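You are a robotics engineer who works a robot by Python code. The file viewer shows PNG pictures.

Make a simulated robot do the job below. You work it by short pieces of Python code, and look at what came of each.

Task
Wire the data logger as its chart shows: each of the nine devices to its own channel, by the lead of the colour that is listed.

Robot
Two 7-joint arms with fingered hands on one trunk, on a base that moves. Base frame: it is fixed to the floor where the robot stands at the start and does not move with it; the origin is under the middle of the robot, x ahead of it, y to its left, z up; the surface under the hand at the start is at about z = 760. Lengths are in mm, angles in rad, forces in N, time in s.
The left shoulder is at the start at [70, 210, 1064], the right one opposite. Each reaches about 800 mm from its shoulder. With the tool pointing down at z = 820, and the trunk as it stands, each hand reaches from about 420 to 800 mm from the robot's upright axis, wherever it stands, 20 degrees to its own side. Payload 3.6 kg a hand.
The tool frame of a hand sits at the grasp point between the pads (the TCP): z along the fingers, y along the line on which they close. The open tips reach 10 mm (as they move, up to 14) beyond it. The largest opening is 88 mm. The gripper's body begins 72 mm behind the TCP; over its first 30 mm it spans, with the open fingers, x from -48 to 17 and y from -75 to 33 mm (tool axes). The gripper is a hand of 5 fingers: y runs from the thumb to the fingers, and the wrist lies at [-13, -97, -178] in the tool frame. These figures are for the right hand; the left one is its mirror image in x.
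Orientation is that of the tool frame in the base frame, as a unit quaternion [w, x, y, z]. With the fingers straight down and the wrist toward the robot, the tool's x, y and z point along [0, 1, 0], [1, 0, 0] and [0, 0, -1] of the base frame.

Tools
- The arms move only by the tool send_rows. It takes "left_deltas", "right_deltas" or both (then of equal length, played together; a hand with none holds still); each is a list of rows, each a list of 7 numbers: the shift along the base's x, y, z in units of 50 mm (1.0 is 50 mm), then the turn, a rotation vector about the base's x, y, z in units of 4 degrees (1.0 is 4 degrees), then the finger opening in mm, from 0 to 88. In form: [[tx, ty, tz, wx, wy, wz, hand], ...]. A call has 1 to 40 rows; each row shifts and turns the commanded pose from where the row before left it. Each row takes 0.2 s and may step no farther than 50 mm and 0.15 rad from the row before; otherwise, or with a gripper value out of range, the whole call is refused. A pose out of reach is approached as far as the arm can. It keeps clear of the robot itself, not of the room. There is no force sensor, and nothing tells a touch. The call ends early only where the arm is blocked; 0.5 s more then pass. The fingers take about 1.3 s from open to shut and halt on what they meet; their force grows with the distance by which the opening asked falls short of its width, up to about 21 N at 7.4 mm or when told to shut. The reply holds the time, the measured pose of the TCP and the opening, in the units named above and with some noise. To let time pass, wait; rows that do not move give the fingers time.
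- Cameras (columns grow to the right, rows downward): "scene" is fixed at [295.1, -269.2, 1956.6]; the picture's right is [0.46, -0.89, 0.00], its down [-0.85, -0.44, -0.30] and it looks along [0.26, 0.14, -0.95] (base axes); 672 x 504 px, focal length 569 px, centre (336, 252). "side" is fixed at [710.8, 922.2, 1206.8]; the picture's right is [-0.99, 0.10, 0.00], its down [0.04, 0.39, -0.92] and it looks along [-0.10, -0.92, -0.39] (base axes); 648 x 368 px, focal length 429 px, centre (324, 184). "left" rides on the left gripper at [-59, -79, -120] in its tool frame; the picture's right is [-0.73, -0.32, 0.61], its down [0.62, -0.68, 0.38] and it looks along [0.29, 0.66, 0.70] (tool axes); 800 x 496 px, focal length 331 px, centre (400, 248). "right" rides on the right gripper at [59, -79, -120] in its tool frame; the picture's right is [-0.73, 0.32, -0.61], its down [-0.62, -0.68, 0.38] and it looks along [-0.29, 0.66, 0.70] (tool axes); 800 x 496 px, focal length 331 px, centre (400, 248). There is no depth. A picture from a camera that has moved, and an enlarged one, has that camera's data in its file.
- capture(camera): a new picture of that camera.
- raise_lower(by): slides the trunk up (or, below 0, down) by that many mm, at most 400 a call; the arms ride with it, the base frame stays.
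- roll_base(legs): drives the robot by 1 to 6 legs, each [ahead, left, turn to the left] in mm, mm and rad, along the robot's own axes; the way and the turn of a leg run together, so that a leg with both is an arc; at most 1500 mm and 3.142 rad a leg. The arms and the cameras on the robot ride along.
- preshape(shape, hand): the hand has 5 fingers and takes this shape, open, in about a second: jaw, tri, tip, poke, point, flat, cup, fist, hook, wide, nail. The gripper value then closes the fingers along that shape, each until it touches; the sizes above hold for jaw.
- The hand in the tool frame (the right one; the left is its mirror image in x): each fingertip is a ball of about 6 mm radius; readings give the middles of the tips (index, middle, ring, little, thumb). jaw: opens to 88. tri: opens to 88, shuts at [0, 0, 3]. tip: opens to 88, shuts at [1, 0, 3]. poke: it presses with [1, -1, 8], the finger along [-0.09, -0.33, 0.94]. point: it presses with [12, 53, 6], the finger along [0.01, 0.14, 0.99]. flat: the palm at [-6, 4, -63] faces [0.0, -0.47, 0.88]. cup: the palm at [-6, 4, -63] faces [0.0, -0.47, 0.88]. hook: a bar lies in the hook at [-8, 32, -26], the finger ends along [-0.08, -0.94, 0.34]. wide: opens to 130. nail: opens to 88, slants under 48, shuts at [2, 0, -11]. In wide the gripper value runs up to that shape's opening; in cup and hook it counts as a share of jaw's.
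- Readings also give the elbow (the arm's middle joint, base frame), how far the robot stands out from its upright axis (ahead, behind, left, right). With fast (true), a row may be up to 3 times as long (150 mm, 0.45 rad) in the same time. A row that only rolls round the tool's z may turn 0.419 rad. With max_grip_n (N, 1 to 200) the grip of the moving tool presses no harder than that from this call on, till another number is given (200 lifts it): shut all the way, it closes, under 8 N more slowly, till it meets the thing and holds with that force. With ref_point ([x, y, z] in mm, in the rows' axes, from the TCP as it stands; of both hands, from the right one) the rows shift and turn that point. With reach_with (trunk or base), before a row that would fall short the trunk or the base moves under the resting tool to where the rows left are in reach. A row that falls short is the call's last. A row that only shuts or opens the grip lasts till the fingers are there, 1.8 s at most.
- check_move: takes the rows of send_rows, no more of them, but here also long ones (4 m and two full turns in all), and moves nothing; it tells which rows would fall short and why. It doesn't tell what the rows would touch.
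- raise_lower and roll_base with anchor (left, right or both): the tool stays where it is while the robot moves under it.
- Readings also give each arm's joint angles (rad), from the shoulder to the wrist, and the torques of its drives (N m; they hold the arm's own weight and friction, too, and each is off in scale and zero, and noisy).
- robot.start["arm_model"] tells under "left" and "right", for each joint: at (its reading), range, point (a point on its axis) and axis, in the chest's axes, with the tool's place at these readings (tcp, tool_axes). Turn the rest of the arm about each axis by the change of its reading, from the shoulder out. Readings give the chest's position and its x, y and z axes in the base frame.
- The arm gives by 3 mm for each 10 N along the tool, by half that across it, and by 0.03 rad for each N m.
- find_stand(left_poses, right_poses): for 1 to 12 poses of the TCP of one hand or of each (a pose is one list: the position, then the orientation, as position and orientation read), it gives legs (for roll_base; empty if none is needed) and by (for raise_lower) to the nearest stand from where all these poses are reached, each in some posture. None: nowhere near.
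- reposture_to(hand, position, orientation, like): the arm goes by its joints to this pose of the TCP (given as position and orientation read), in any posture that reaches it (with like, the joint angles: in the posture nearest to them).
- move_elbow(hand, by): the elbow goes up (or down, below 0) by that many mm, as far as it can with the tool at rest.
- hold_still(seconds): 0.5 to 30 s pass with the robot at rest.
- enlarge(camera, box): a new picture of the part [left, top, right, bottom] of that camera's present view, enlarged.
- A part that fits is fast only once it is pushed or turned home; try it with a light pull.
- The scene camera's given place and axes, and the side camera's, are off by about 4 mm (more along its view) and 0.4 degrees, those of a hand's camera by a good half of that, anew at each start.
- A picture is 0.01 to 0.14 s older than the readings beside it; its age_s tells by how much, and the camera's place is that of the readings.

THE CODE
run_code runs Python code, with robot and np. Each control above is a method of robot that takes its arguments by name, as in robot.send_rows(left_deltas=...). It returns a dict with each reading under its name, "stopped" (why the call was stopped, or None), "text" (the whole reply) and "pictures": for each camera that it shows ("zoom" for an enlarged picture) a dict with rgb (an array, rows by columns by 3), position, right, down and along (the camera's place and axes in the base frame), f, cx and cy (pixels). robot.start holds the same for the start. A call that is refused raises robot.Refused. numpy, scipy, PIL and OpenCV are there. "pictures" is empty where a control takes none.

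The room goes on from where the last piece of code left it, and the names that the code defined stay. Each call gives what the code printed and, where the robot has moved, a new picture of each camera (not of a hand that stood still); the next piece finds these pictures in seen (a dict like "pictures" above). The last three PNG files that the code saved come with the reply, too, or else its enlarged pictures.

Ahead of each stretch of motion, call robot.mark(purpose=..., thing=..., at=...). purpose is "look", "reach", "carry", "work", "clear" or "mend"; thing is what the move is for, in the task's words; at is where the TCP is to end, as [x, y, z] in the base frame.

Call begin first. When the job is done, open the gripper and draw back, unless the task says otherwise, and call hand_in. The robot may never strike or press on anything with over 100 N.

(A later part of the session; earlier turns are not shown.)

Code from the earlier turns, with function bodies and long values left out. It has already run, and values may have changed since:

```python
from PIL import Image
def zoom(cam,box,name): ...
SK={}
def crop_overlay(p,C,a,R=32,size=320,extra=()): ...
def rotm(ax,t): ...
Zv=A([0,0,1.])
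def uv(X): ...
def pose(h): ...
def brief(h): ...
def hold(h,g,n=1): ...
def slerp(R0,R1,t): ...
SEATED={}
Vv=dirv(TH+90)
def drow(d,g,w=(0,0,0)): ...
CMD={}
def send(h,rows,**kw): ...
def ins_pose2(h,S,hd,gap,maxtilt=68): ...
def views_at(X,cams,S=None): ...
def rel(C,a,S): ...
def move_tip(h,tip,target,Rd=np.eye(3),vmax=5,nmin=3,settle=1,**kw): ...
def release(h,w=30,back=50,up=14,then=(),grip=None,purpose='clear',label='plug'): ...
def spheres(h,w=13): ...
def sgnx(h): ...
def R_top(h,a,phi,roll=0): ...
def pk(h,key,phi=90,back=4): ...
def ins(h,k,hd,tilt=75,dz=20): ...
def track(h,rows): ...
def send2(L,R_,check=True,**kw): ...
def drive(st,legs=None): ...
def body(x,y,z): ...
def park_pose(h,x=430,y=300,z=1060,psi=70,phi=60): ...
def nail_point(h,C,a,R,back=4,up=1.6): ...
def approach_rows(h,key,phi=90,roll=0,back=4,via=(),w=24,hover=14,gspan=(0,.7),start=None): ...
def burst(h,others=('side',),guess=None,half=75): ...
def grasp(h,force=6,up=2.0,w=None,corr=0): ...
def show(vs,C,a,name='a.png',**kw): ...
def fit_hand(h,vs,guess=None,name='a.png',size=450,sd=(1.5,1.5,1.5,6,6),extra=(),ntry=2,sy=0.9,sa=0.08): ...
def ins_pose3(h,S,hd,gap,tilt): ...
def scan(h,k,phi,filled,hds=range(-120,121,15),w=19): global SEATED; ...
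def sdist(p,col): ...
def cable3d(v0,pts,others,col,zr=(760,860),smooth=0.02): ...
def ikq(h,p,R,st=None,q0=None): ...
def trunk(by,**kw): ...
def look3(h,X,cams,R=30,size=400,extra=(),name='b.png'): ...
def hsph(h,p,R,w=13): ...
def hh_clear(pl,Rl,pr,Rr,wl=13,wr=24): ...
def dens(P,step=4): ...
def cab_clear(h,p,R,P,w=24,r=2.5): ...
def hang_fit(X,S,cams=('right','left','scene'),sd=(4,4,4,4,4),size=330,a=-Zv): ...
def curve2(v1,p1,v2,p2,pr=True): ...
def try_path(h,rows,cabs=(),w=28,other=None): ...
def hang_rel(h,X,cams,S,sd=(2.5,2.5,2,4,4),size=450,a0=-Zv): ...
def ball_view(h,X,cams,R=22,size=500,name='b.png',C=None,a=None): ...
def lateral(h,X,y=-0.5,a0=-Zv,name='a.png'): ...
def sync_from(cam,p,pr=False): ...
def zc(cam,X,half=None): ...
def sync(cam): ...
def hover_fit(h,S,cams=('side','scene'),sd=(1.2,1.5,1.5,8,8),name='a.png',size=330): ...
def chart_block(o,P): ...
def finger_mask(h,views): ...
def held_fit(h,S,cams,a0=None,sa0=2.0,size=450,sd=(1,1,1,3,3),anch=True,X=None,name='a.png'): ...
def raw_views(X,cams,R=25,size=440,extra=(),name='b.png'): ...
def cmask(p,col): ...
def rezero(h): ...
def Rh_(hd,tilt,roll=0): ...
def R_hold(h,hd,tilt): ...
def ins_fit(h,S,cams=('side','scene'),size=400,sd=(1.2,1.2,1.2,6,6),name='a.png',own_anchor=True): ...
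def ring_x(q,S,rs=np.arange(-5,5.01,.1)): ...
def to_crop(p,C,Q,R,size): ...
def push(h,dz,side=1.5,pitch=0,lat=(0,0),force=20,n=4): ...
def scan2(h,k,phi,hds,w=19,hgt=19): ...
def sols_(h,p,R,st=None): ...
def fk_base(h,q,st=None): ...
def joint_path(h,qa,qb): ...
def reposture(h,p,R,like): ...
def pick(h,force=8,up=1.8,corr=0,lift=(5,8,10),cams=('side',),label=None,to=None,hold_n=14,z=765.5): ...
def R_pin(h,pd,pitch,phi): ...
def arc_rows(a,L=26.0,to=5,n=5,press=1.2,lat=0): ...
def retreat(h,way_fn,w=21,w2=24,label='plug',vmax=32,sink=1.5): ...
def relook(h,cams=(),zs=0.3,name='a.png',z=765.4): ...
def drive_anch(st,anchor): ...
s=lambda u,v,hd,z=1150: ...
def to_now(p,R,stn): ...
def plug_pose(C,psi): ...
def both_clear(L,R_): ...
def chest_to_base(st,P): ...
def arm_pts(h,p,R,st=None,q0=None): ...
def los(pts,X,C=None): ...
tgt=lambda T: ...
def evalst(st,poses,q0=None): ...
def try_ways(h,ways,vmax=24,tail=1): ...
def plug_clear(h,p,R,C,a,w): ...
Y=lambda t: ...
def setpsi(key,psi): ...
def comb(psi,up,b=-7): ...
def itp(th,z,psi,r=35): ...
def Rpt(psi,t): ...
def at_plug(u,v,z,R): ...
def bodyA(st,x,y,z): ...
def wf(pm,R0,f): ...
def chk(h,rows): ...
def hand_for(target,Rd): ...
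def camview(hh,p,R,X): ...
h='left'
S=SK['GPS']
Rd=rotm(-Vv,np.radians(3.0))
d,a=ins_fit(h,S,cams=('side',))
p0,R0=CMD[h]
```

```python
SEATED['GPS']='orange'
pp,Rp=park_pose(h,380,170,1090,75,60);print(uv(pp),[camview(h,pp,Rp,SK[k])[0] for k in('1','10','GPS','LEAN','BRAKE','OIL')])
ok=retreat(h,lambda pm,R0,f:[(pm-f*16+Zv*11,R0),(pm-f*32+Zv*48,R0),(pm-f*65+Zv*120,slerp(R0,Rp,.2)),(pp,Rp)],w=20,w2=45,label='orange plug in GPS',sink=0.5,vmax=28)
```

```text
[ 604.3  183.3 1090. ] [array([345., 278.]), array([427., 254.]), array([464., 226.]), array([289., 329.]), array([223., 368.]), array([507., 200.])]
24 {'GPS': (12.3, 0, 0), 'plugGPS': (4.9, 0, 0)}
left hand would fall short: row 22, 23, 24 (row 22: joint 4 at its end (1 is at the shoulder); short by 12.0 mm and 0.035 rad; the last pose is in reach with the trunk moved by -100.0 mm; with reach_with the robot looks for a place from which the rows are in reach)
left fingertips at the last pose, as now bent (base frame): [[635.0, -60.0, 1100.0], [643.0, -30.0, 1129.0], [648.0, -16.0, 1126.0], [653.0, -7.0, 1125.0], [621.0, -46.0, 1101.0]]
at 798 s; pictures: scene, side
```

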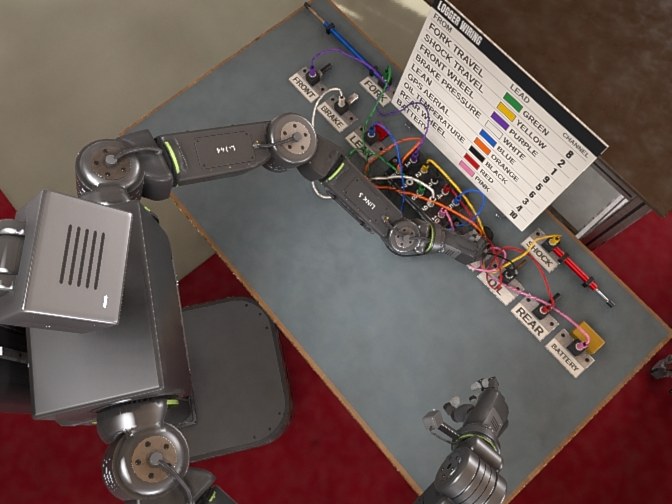

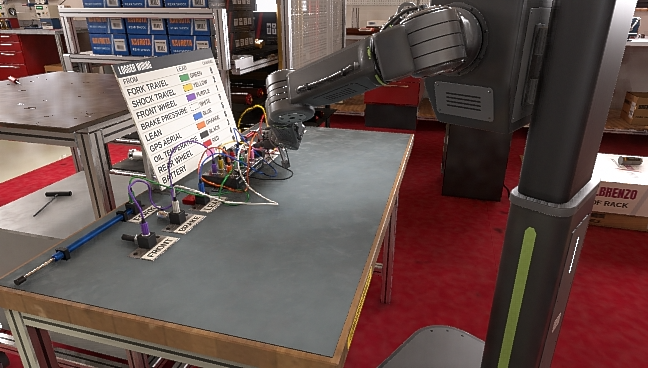

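```python
for args in[(450,150,1090,55,60),(480,170,1090,55,60),(500,200,1090,60,60),(520,230,1080,90,60)]:
    pp,Rp=park_pose(h,*args);print(uv(pp),[camview(h,pp,Rp,SK[k])[0] for k in('1','10','GPS','LEAN','BRAKE','OIL')])
    if retreat(h,lambda pm,R0,f:[(pm-f*16+Zv*11,R0),(pm-f*32+Zv*48,R0),(pm-f*65+Zv*120,slerp(R0,Rp,.2)),(pp,Rp)],w=20,w2=45,label='orange plug in GPS',sink=0.5,vmax=28): break
```

```text
[ 657.1  133.1 1090. ] [array([375., 289.]), array([467., 289.]), array([520., 267.]), array([309., 323.]), array([243., 341.]), array([581., 251.])]
25 {'GPS': (12.4, 0, 0), 'plugGPS': (5.0, 0, 0)}
left [ 656.7 -124.4 1090.4] w 43.4 q [ 2.33  0.94 -2.    2.46  1.15 -1.34  2.37] elb [ 739.  242. 1274.] tips [-1.0, 28.3, -10.2] [-0.6, -28.8, -11.0] t 804.1
at 804 s; pictures: scene, left, side
```

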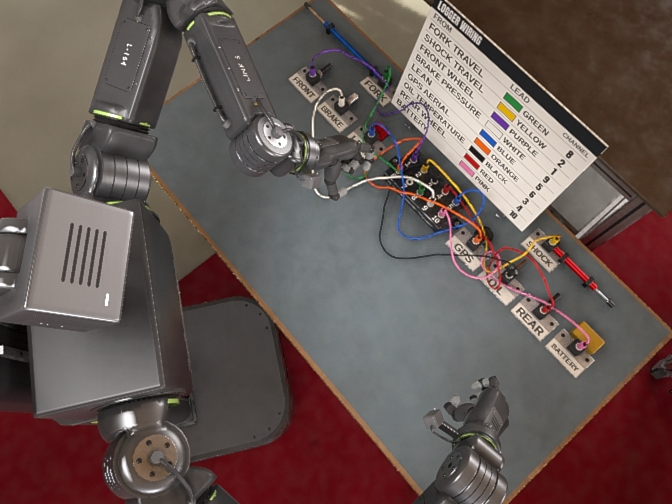

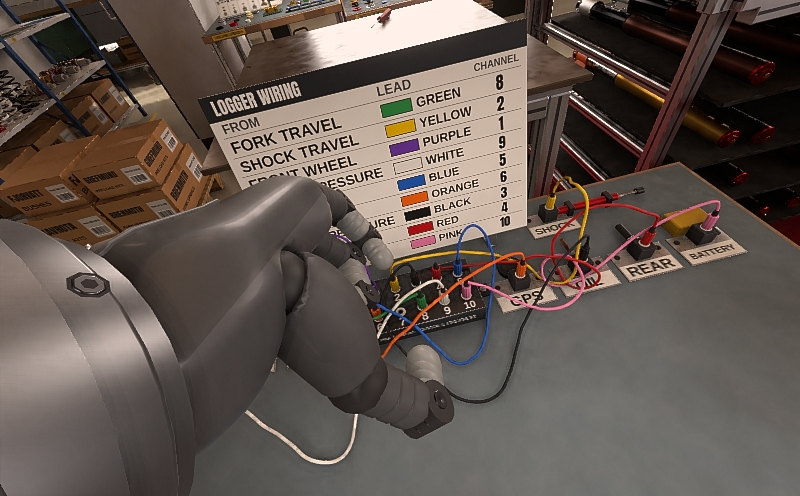

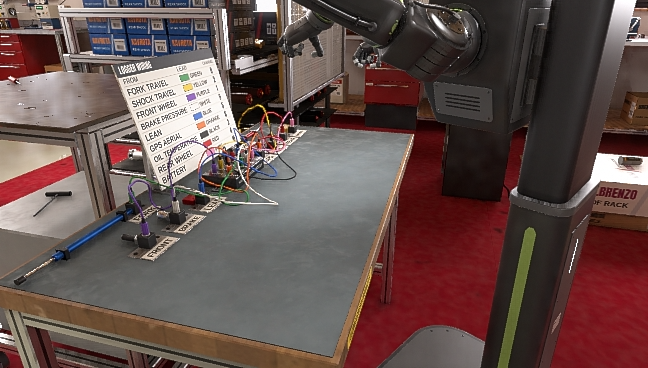

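```python
import cv2
def tile(cam,k,size=210):
    X=SK[k]+Zv*15
    q=zc(cam,X,half=(None if cam in('scene','side') else 67))
    im=np.ascontiguousarray(np.clip((crop_overlay(q,X,None,R=27,size=size,extra=[SK[k],SK[k]+Zv*26])/255.)**0.7*255,0,255).astype(np.uint8))
    cv2.putText(im,k+' '+SEATED.get(k,'-'),(4,16),cv2.FONT_HERSHEY_SIMPLEX,0.5,(0,255,255),1,cv2.LINE_AA);return im
ch=[str(i) for i in range(1,11)]
Image.fromarray(np.vstack([np.hstack([tile(c_,k) for k in ch[i:i+5]]) for c_ in('side','right') for i in(0,5)])).save('a.png')
L=['FRONT','FORK','BRAKE','LEAN'];Rr=['GPS','OIL','SHOCK','REAR','BATTERY']
blank=np.zeros((260,260,3),np.uint8)
Image.fromarray(np.vstack([np.hstack([tile('side',k,260) for k in L]+[blank]),np.hstack([tile('left',k,260) for k in Rr]),np.hstack([tile('side',k,260) for k in Rr])])).save('b.png')
zoom('scene',[280,20,630,400],'c');print(len(SEATED),SEATED)
```

```text
18 {'2': 'yellow', 'BATTERY': 'pink', 'REAR': 'red', 'SHOCK': 'yellow', '3': 'black', '4': 'red', 'OIL': 'black', '5': 'blue', 'FRONT': 'purple', '1': 'purple', '6': 'orange', 'FORK': 'green', '8': 'green', '9': 'white', '10': 'pink', 'BRAKE': 'white', 'LEAN': 'blue', 'GPS': 'orange'}
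at 804 s; pictures: a.png, b.png, c.png
```

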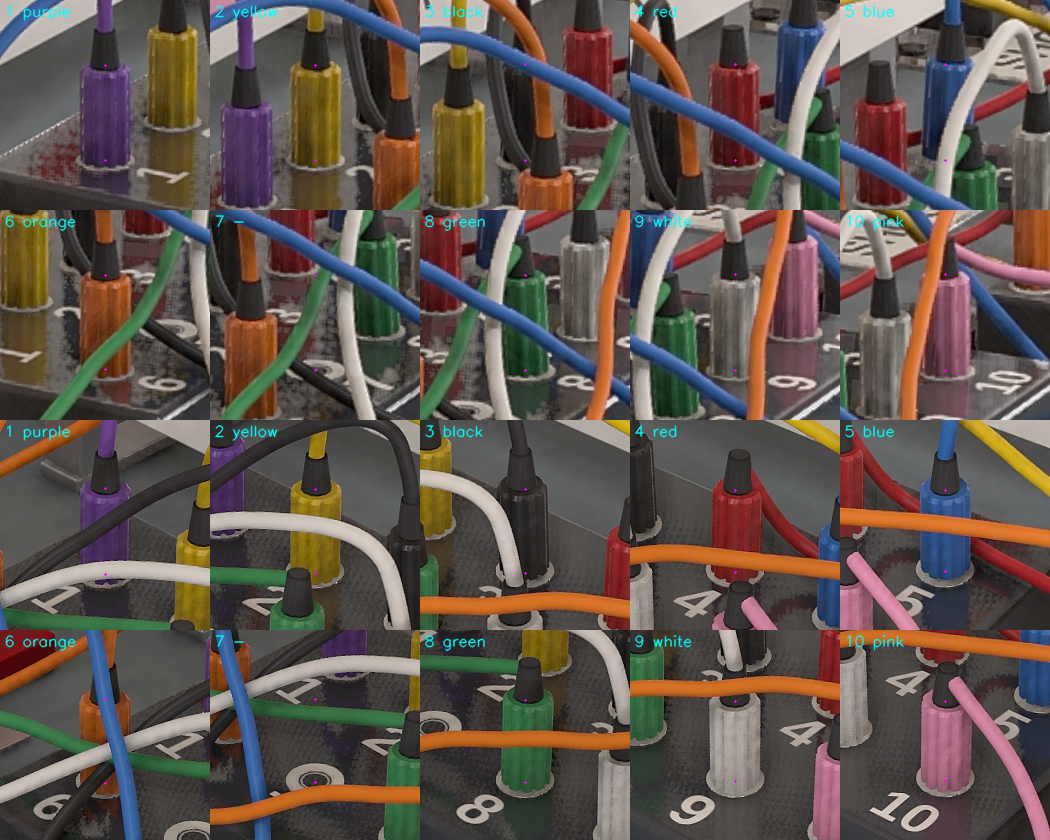

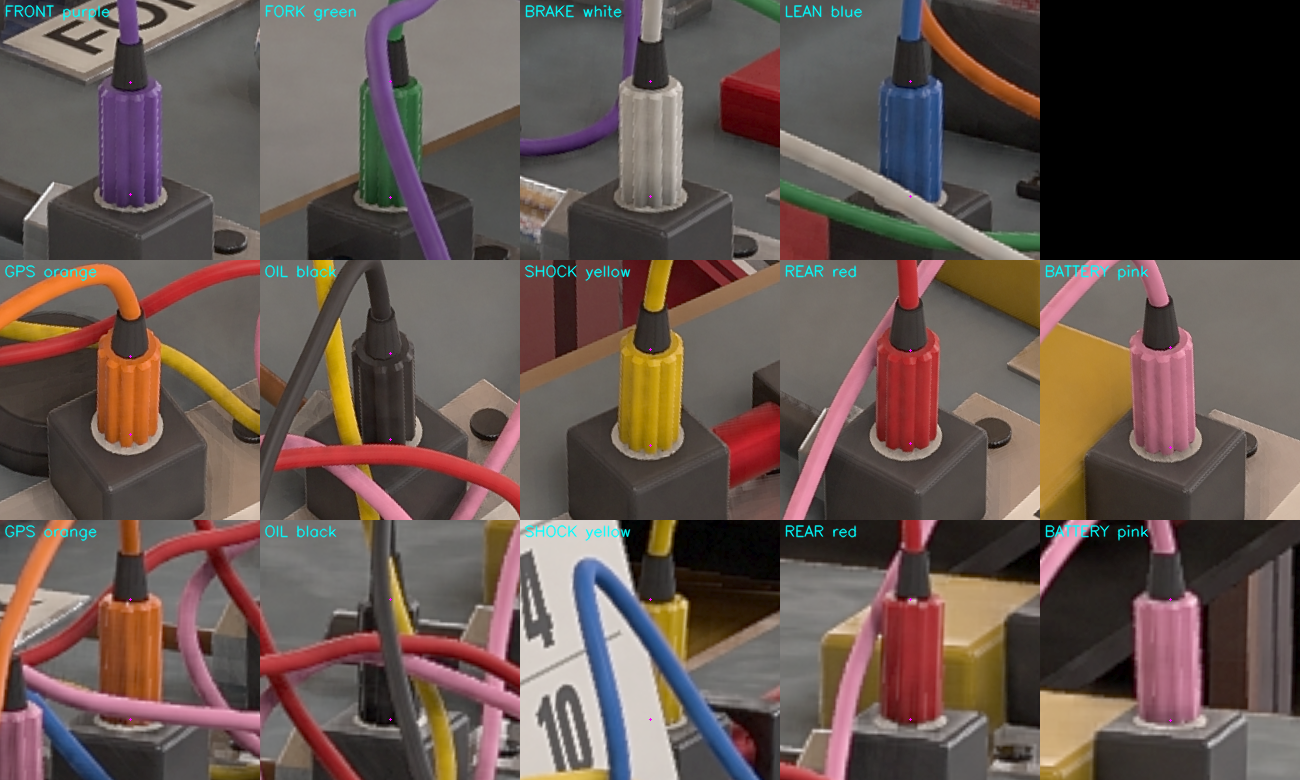

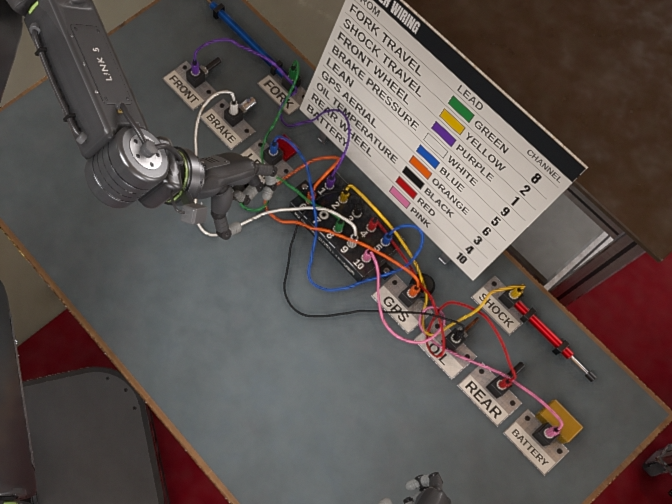

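Request:
hand_in()

```text
Handed in.
```

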